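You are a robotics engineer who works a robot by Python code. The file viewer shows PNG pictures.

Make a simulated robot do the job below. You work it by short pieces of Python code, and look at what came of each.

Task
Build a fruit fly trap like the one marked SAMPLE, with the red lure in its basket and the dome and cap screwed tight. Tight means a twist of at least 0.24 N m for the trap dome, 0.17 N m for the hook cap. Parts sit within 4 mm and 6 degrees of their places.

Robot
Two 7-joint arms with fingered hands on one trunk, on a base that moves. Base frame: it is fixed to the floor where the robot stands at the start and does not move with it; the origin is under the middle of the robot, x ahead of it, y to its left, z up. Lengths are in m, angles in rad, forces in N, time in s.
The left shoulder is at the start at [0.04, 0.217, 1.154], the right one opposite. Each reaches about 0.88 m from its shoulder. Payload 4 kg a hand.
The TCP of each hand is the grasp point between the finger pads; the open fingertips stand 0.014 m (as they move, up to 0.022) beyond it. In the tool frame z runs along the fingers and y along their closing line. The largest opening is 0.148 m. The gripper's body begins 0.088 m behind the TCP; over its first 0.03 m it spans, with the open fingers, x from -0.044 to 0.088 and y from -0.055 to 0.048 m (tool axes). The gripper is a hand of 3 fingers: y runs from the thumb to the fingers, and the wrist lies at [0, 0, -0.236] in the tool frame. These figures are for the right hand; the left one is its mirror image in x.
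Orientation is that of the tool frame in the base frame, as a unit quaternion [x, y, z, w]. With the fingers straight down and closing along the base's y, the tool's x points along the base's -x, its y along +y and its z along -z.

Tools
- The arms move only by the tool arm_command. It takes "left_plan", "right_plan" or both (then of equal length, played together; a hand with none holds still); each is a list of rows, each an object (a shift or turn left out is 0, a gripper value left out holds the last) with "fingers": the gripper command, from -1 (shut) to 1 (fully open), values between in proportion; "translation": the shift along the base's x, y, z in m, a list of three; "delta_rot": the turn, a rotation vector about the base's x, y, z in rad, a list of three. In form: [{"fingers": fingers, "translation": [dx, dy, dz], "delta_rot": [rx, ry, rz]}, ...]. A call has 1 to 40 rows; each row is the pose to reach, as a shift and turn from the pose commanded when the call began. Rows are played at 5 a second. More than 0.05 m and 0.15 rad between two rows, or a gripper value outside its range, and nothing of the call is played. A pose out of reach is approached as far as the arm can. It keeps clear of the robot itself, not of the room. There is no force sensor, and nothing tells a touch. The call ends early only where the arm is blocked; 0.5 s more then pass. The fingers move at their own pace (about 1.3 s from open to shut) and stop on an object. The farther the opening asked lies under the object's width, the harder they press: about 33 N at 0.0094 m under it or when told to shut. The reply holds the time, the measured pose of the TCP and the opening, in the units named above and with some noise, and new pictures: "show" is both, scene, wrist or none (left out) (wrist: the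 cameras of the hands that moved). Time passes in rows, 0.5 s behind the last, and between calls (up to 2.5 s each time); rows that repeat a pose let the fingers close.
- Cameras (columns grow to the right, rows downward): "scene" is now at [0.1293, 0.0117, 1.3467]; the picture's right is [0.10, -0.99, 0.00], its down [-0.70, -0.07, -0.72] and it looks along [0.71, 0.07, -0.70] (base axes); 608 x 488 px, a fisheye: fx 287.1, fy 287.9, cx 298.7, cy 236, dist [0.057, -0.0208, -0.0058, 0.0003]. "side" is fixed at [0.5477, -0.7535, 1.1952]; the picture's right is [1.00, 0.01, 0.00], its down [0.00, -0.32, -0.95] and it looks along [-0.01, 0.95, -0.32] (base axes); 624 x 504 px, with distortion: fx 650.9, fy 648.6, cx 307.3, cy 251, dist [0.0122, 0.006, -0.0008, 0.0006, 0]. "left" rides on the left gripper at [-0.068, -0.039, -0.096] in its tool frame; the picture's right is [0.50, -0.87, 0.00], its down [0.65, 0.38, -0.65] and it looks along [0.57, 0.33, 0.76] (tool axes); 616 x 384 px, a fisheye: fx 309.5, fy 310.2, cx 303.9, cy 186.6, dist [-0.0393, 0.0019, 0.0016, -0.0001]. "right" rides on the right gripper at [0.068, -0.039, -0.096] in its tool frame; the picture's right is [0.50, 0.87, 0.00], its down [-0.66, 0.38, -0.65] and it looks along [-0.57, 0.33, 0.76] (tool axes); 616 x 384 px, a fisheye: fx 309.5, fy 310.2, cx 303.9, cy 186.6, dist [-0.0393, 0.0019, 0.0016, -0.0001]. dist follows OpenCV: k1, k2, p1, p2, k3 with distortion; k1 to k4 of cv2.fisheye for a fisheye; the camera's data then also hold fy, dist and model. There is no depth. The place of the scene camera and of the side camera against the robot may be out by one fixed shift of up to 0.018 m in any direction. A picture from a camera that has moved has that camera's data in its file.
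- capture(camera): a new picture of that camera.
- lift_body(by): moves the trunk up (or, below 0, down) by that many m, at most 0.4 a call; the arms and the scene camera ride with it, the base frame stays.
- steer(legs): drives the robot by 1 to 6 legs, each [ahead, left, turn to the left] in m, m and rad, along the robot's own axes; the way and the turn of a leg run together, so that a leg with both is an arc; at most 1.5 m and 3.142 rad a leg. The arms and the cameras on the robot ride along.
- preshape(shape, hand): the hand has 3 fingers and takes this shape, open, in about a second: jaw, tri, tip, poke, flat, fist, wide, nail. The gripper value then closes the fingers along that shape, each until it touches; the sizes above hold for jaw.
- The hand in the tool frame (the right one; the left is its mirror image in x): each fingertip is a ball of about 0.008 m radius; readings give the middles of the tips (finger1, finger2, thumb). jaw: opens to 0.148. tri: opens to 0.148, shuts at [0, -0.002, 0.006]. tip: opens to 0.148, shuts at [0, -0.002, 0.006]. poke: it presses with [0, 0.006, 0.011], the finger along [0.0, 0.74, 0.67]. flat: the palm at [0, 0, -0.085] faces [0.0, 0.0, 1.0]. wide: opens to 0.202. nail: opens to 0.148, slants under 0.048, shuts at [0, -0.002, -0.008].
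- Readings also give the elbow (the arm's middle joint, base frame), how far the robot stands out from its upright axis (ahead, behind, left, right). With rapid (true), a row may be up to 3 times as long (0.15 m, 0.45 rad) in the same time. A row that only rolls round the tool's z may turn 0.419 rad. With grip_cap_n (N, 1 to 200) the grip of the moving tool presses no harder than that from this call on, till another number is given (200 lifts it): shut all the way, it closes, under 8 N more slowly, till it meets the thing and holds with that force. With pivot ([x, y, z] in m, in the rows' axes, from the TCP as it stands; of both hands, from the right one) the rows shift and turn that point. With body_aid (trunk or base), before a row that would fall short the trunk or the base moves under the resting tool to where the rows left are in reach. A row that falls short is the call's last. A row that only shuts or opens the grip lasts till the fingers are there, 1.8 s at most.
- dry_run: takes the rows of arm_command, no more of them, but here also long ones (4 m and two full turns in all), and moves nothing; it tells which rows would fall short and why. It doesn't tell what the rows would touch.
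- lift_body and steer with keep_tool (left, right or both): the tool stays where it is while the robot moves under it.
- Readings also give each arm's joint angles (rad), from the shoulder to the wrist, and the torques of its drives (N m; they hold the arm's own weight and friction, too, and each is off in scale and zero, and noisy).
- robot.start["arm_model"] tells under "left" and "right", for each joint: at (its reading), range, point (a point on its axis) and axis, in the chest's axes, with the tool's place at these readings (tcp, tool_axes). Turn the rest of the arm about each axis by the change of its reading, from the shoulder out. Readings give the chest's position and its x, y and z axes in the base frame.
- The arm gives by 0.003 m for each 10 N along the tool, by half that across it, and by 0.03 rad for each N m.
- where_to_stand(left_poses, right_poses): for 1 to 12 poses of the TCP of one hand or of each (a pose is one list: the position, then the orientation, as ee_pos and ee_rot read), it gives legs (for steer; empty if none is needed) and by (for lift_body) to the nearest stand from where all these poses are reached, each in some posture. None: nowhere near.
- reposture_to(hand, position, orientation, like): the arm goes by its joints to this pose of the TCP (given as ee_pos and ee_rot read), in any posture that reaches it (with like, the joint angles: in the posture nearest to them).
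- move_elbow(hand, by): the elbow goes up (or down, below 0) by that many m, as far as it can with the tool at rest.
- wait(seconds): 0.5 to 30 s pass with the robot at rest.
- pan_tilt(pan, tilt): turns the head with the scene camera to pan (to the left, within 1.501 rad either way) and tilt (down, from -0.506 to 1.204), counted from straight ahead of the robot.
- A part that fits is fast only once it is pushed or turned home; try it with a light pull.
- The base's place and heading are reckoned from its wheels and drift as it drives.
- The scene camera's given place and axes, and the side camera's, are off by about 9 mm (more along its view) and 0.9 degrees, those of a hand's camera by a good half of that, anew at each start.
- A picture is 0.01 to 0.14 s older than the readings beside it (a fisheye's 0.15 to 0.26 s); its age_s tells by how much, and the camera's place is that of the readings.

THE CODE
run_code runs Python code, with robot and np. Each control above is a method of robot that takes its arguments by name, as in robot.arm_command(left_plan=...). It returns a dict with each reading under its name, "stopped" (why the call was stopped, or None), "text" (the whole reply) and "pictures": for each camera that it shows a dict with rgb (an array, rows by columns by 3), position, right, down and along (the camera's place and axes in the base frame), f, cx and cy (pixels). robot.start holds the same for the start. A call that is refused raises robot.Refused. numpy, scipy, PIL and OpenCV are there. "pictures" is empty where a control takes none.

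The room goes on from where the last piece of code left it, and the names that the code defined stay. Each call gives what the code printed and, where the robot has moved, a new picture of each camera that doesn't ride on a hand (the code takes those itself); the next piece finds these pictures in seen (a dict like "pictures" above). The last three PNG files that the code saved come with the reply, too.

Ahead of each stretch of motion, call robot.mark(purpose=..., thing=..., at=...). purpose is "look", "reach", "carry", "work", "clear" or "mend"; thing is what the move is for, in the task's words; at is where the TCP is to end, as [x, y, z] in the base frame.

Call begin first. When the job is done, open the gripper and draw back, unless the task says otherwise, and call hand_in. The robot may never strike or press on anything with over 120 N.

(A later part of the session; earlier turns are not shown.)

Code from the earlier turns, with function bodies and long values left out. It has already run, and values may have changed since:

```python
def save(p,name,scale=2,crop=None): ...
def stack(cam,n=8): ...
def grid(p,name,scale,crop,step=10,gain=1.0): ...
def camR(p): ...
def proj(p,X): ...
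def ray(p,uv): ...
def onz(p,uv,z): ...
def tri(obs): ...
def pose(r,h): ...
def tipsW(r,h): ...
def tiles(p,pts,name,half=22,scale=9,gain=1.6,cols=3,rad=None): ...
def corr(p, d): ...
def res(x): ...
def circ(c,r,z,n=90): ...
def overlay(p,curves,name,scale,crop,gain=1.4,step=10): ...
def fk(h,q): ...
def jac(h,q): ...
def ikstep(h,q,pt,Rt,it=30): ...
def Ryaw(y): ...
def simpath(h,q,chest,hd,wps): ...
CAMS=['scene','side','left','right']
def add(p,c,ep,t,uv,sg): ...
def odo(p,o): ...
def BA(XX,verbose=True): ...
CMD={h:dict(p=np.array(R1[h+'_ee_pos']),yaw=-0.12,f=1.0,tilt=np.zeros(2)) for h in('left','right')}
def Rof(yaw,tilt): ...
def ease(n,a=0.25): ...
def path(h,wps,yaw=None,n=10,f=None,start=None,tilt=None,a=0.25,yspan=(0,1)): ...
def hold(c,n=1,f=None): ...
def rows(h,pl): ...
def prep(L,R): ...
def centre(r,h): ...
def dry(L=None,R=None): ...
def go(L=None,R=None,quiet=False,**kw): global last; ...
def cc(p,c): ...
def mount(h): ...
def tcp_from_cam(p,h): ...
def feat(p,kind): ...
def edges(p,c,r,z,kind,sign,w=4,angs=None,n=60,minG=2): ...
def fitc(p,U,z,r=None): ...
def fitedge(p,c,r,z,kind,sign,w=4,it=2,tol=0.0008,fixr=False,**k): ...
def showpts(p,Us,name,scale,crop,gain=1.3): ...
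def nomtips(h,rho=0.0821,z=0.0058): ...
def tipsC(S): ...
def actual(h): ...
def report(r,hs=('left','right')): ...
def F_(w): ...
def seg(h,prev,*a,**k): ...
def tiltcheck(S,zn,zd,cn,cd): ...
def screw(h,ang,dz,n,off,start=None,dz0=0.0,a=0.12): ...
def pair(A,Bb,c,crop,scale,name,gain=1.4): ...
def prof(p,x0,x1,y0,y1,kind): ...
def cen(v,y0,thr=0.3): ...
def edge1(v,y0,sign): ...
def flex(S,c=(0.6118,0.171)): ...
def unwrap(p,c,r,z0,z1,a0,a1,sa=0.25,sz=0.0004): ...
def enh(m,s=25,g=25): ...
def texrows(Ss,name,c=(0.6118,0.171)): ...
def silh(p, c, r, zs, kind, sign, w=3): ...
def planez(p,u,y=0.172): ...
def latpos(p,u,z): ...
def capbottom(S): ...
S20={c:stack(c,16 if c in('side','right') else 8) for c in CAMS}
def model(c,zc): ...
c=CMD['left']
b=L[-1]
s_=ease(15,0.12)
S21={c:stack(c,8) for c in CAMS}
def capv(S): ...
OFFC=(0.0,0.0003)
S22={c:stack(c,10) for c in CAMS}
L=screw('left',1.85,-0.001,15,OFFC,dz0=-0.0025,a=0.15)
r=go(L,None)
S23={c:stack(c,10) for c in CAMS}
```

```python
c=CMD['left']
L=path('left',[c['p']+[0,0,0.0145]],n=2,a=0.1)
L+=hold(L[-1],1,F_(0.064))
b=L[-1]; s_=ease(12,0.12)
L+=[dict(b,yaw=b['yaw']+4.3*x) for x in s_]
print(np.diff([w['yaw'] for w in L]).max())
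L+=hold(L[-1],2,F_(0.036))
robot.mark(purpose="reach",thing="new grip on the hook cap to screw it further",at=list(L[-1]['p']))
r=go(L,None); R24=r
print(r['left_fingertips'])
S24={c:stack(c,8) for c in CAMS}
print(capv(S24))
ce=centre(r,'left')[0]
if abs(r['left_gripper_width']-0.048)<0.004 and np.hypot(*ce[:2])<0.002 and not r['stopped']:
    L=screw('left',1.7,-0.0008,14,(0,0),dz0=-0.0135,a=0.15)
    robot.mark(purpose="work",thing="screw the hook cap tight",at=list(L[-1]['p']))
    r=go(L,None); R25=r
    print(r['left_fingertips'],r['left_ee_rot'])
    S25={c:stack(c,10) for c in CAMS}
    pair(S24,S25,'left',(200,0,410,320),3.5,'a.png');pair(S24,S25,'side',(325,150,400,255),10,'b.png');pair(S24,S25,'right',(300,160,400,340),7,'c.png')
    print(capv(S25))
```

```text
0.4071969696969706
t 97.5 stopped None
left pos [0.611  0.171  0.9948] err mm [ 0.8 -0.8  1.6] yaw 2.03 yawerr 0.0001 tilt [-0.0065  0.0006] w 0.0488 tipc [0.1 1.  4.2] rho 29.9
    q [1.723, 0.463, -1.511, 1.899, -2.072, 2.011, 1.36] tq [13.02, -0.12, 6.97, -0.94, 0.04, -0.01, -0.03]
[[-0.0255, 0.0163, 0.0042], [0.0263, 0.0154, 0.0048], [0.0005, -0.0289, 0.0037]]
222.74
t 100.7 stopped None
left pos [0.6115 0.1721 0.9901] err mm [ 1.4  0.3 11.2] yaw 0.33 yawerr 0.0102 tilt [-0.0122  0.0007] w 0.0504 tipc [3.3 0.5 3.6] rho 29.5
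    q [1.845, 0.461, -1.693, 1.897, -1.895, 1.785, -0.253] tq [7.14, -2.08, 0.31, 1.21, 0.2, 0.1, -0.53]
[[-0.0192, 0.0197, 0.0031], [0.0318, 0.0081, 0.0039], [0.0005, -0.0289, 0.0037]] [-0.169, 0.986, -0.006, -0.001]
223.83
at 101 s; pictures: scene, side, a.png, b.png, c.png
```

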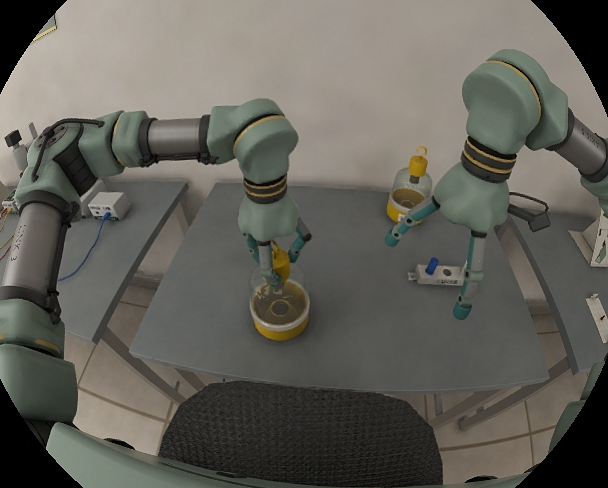

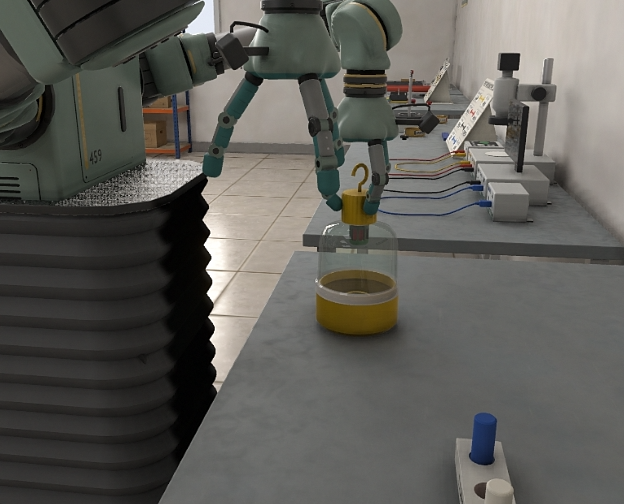

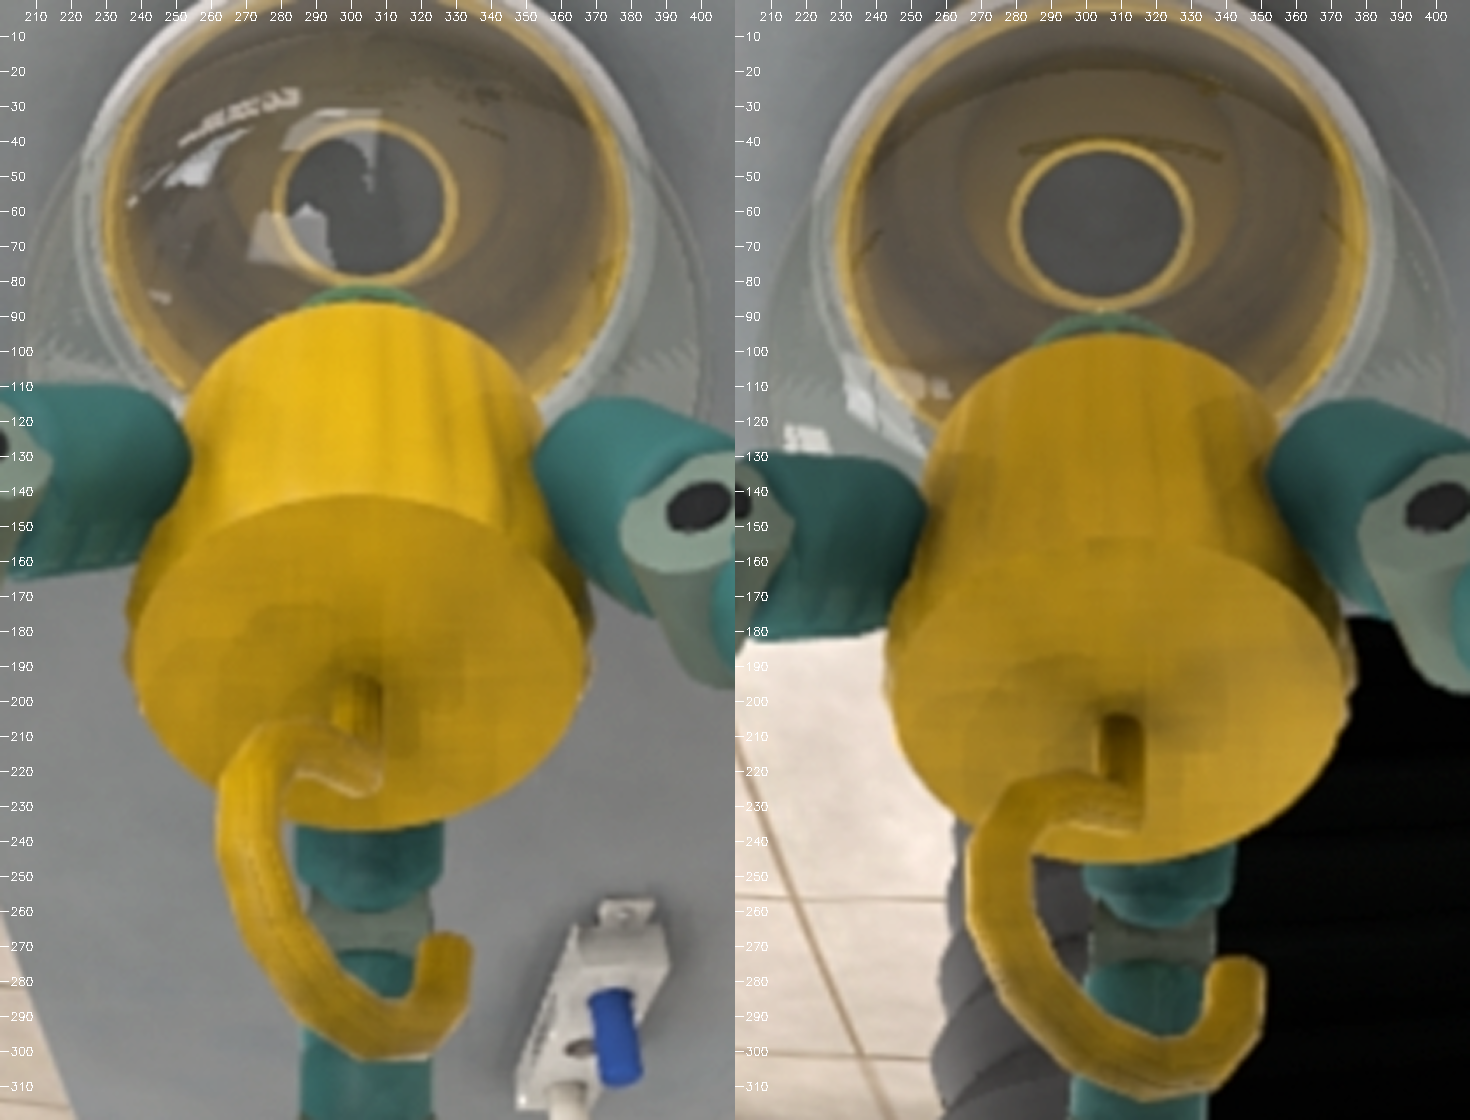

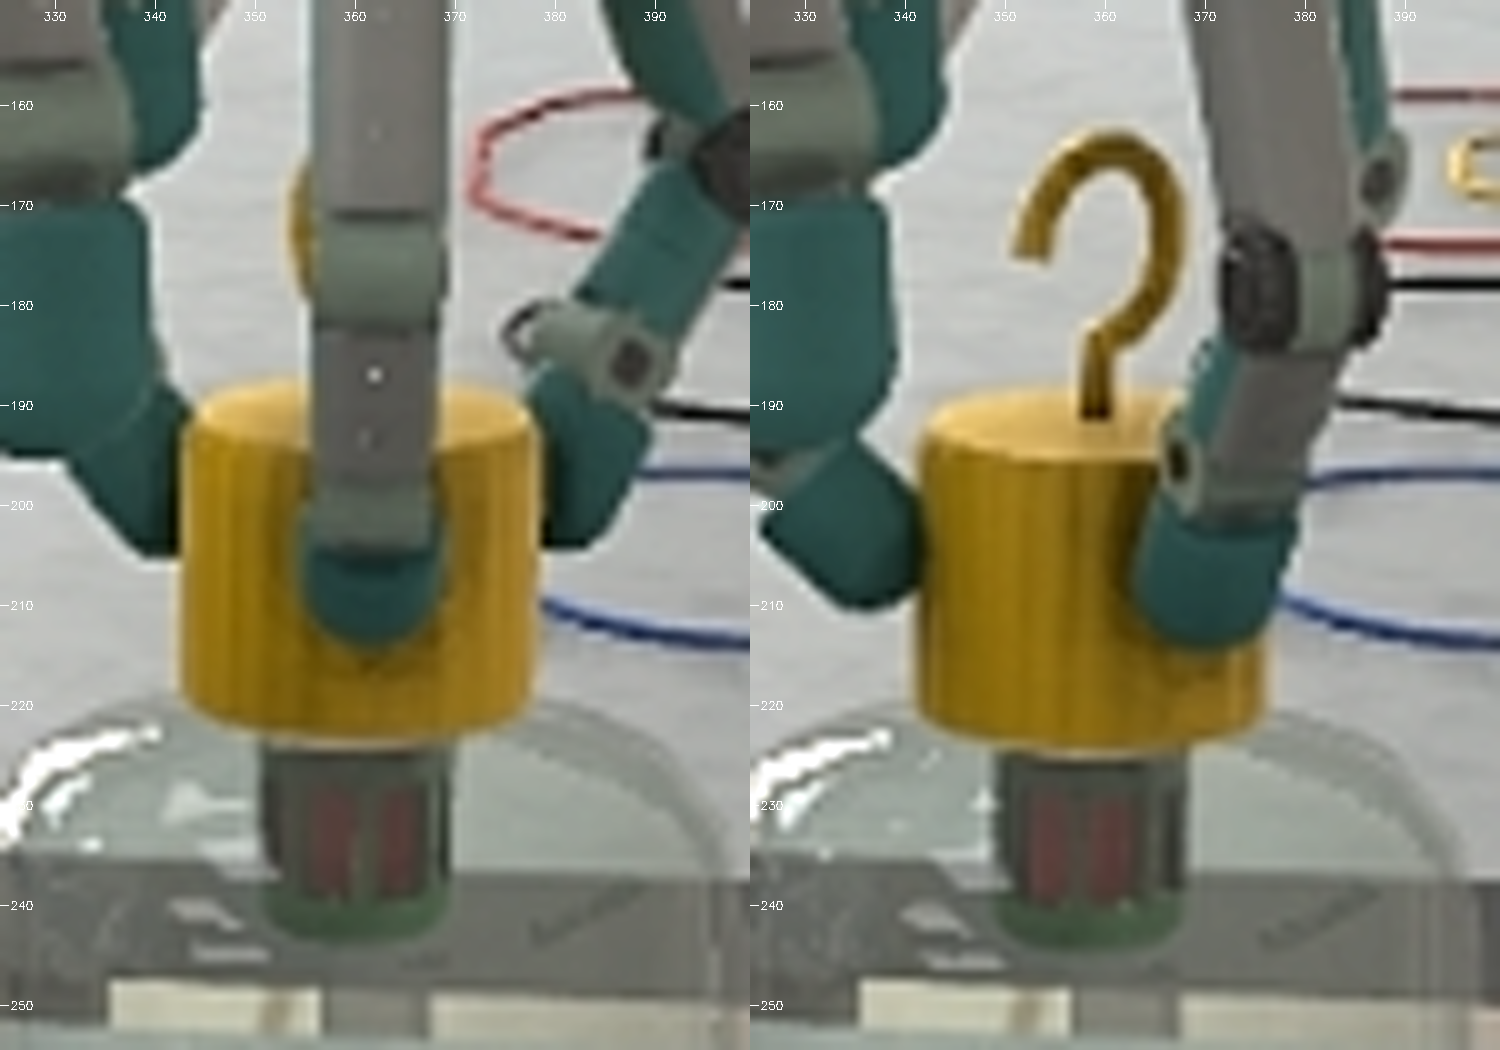

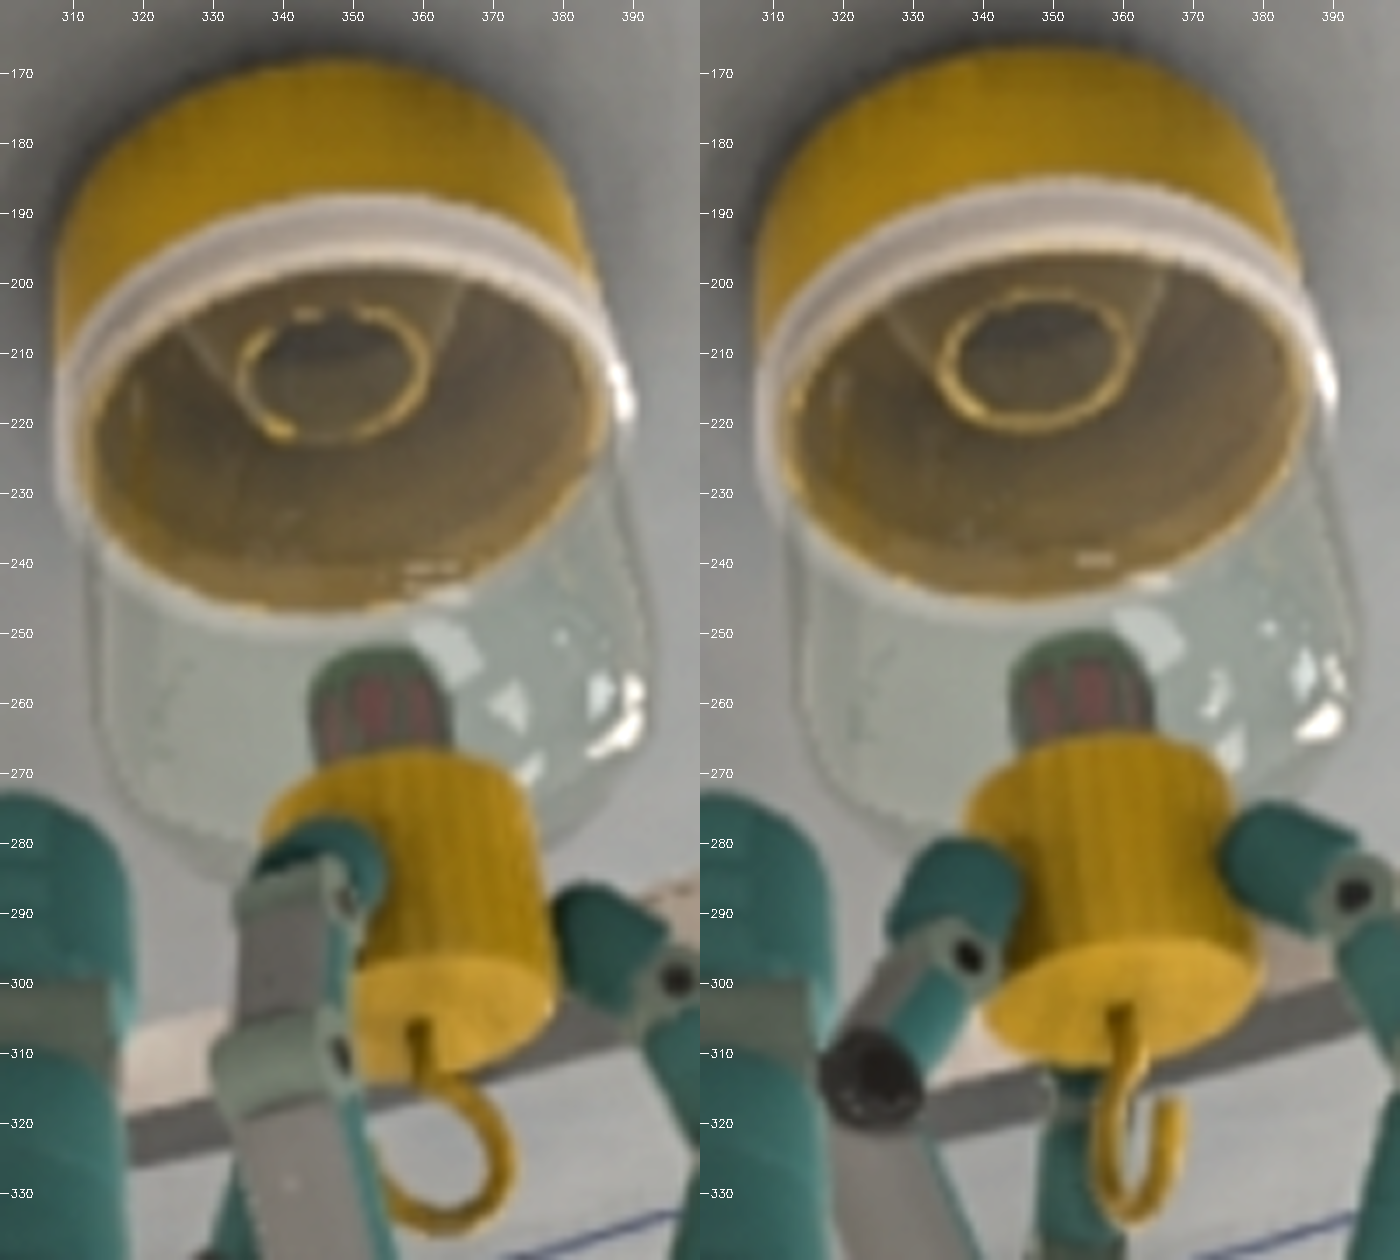

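```python
c=CMD['left']; print(c)
L=path('left',[[c['p'][0],c['p'][1],0.9975]],yaw=c['yaw']+0.08,n=4,a=0.2,yspan=(0,0.5))
robot.mark(purpose="work",thing="light pull on the hook cap",at=list(L[-1]['p']))
r=go(L,None); R26=r
print(r['left_fingertips'])
S26={c:stack(c,8) for c in CAMS}
pair(S25,S26,'side',(305,150,410,345),7,'a.png')
for S in(S25,S26): print(capv(S),edge1(prof(S['side'],353,365,326,338,'yellow'),326,-1),edge1(prof(S['side'],353,365,295,310,'lum'),295,-1))
```

```text
{'p': array([0.61016001, 0.17182816, 0.9789    ]), 'yaw': np.float64(0.3300000000000003), 'f': -0.5135135135135136, 'tilt': array([0., 0.])}
t 102.1 stopped None
left pos [0.6111 0.1728 0.9981] err mm [1.  1.  0.6] yaw 0.41 yawerr -0.0027 tilt [-0.0036  0.0038] w 0.0499 tipc [3.4 0.1 3.7] rho 29.2
    q [1.862, 0.457, -1.686, 1.894, -1.887, 1.812, -0.197] tq [13.68, -1.78, 6.4, -2.14, 0.11, 0.05, -0.02]
[[-0.0192, 0.0186, 0.0035], [0.0307, 0.0104, 0.0039], [0.0005, -0.0289, 0.0037]]
223.83 334.16 304.94
218.95 329.28 300.22
at 102 s; pictures: scene, side, a.png
```

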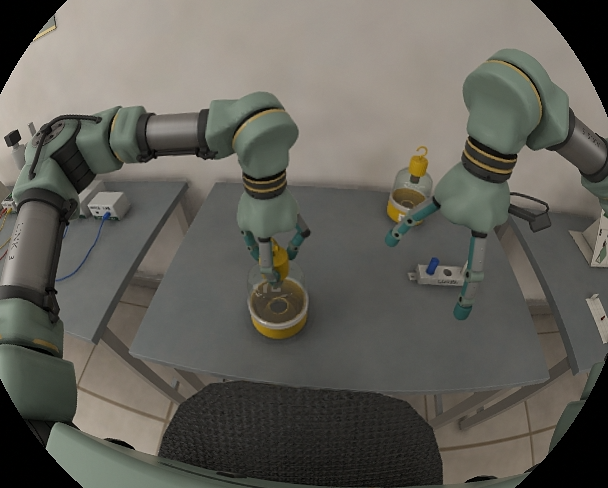

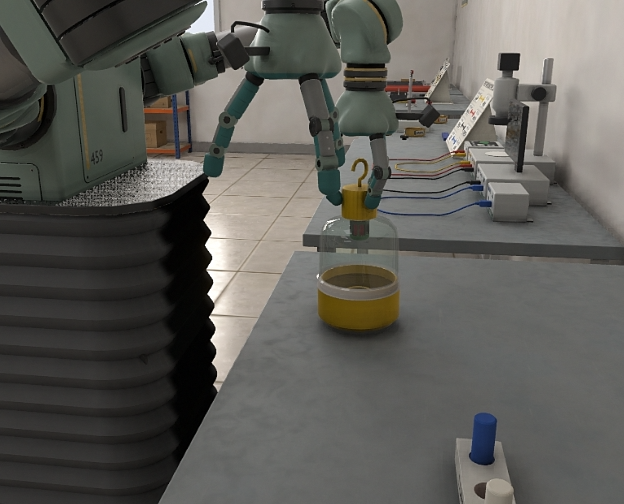

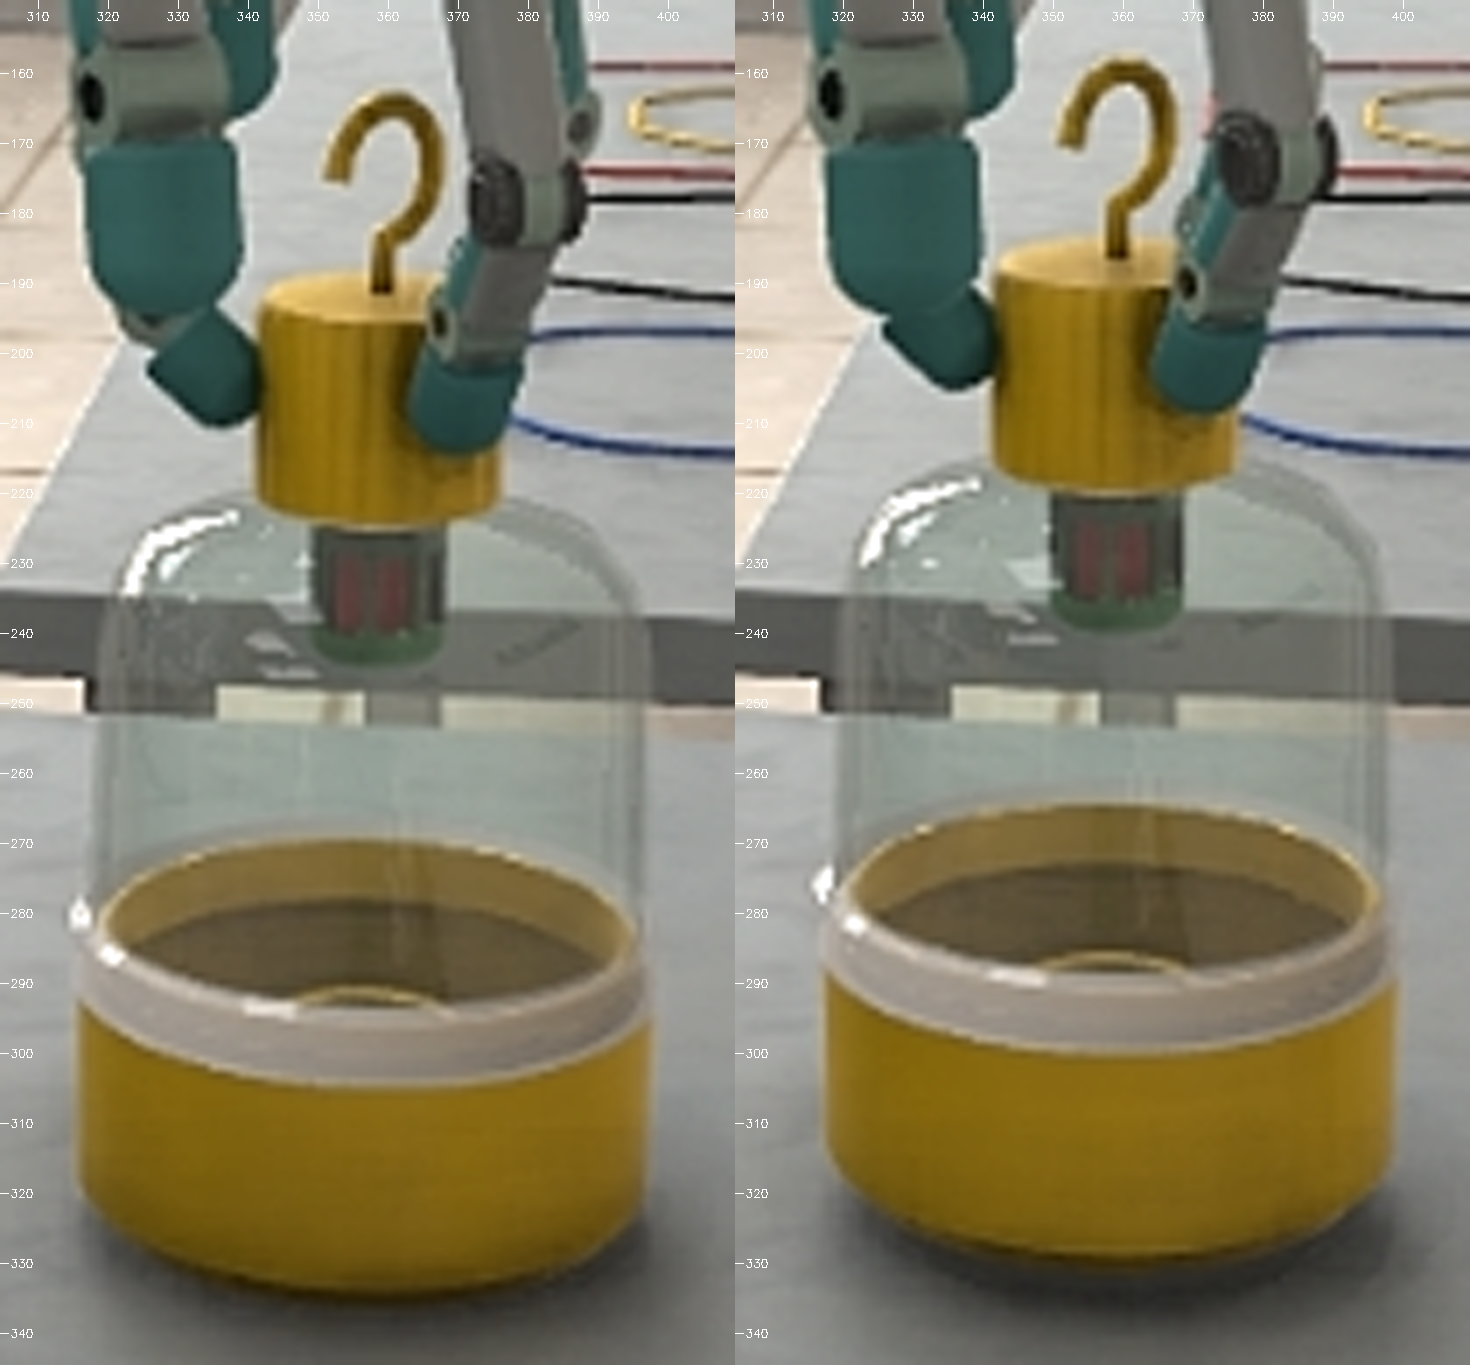

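```python
c=CMD['left']
L=path('left',[[c['p'][0],c['p'][1],0.9895]],n=3,a=0.2)
L+=hold(L[-1],1,F_(0.075))
L+=seg('left',L,[[c['p'][0],c['p'][1],1.045],[0.606,0.195,1.085],[0.57,0.37,1.11]],n=11)
for i in range(5,len(L)): L[i]['f']=1.0
dry(L,None)
robot.mark(purpose="clear",thing="finished trap",at=list(L[-1]['p']))
r=go(L,None); R27=r
S27={c:stack(c,10) for c in CAMS}
grid(S27['side'],'a.png',7,(305,150,410,345),gain=1.3); grid(S27['scene'],'b.png',5,(230,135,490,350),gain=1.5); save(S27['right'],'c.png',2.4)
s27=cc(S27['side'],'side')
for nm_,rr,zs,k in(('base',0.061,[0.82,0.84],'yellow'),('basket',0.0135,[0.932,0.95],'green'),('cap',0.0255,[0.968,0.98,0.995],'yellow')):
    print(nm_,'side',(silh(s27,(0.609,0.172),rr,zs,k,-1)[1]*1000).round(1).tolist())
print(capv(S27),edge1(prof(S27['side'],353,365,326,338,'yellow'),326,-1),edge1(prof(S27['side'],353,365,295,310,'lum'),295,-1))
```

```text
every row is in reach
left fingertips at the last pose, as now bent (base frame): [[0.581, 0.395, 1.107], [0.538, 0.367, 1.106], [0.582, 0.343, 1.106]]
t 106.9 stopped None
left pos [0.5699 0.3706 1.1114] err mm [-0.1  0.6  1.4] yaw 0.41 yawerr -0.0033 tilt [-0.006   0.0047] w 0.1473 tipc [0.3 0.5 5.7] rho 81.5
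    q [2.241, 0.97, -1.763, 2.046, -1.805, 2.135, -0.7] tq [8.58, -9.72, 5.32, -3.03, 0.04, -0.23, 0.02]
base side [[-2.8, 61.2], [-2.8, 61.2]]
basket side [[-1.6, 15.2], [-0.9, 16.0]]
cap side [[-2.5, 25.4], [-2.4, 25.4], [-2.4, 25.5]]
223.38 333.66 304.6
at 107 s; pictures: scene, side, a.png, b.png, c.png
```

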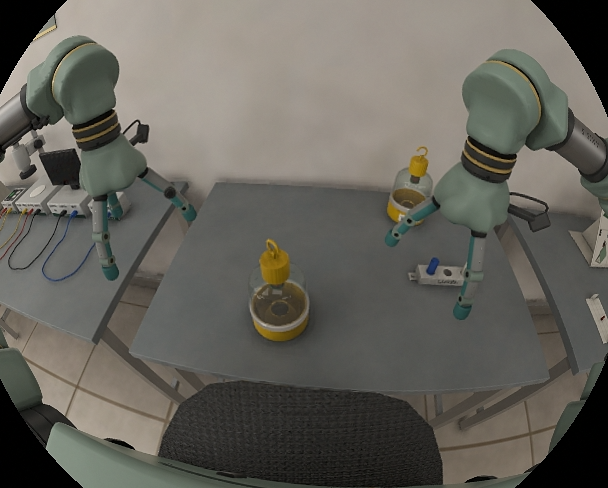

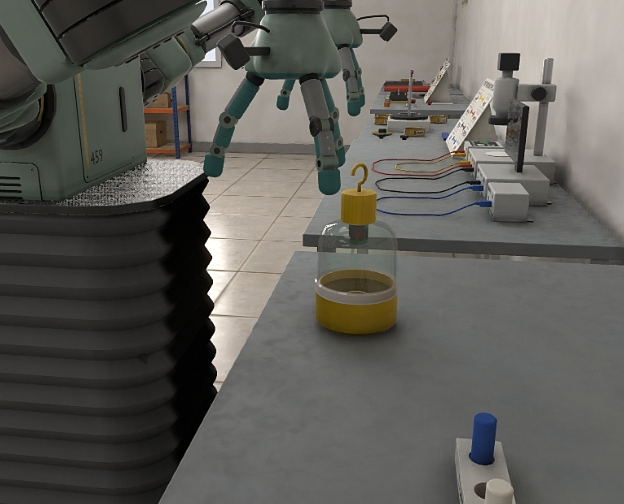

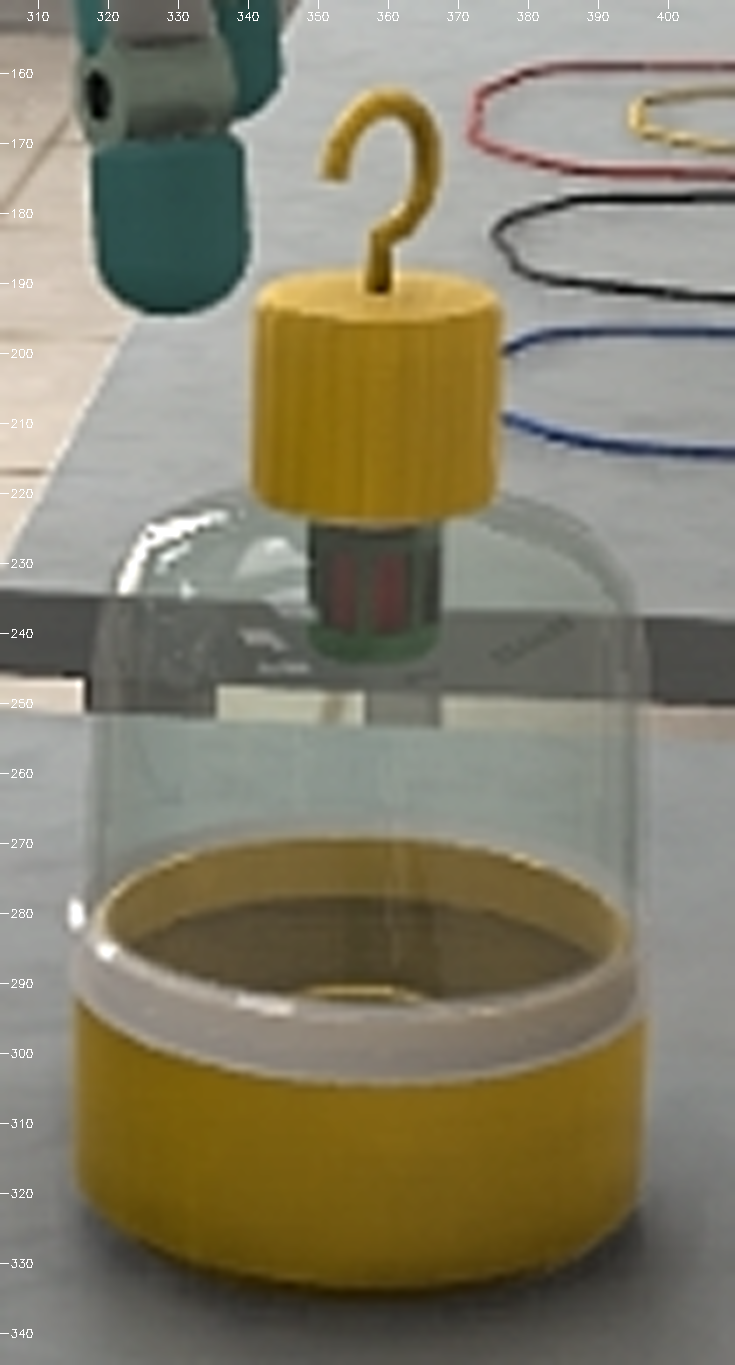

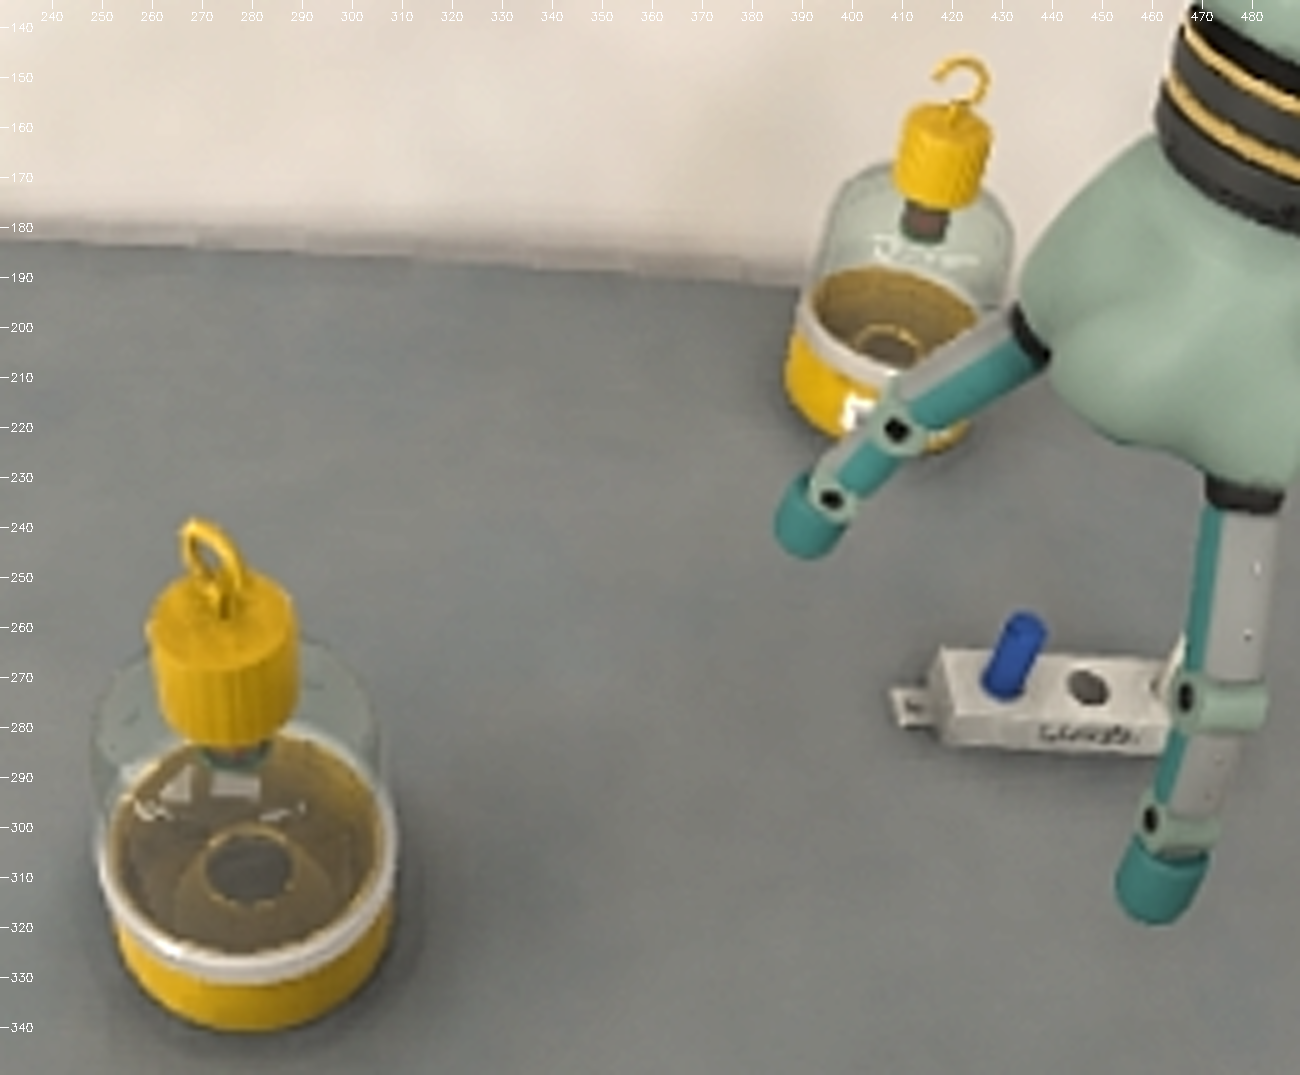

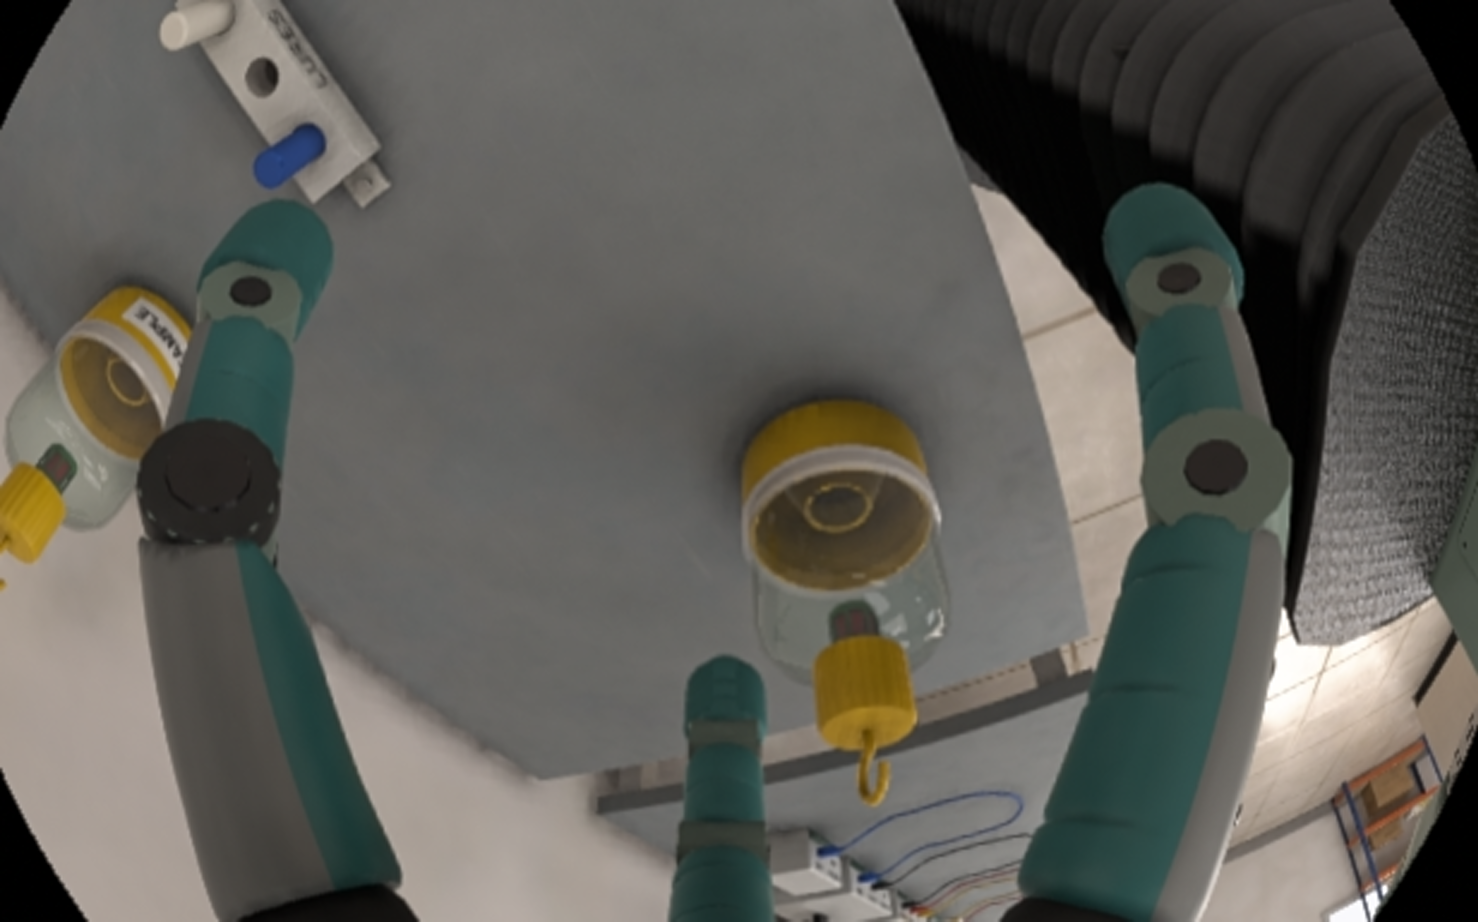

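Request:
hand_in()

```text
Handed in.
```

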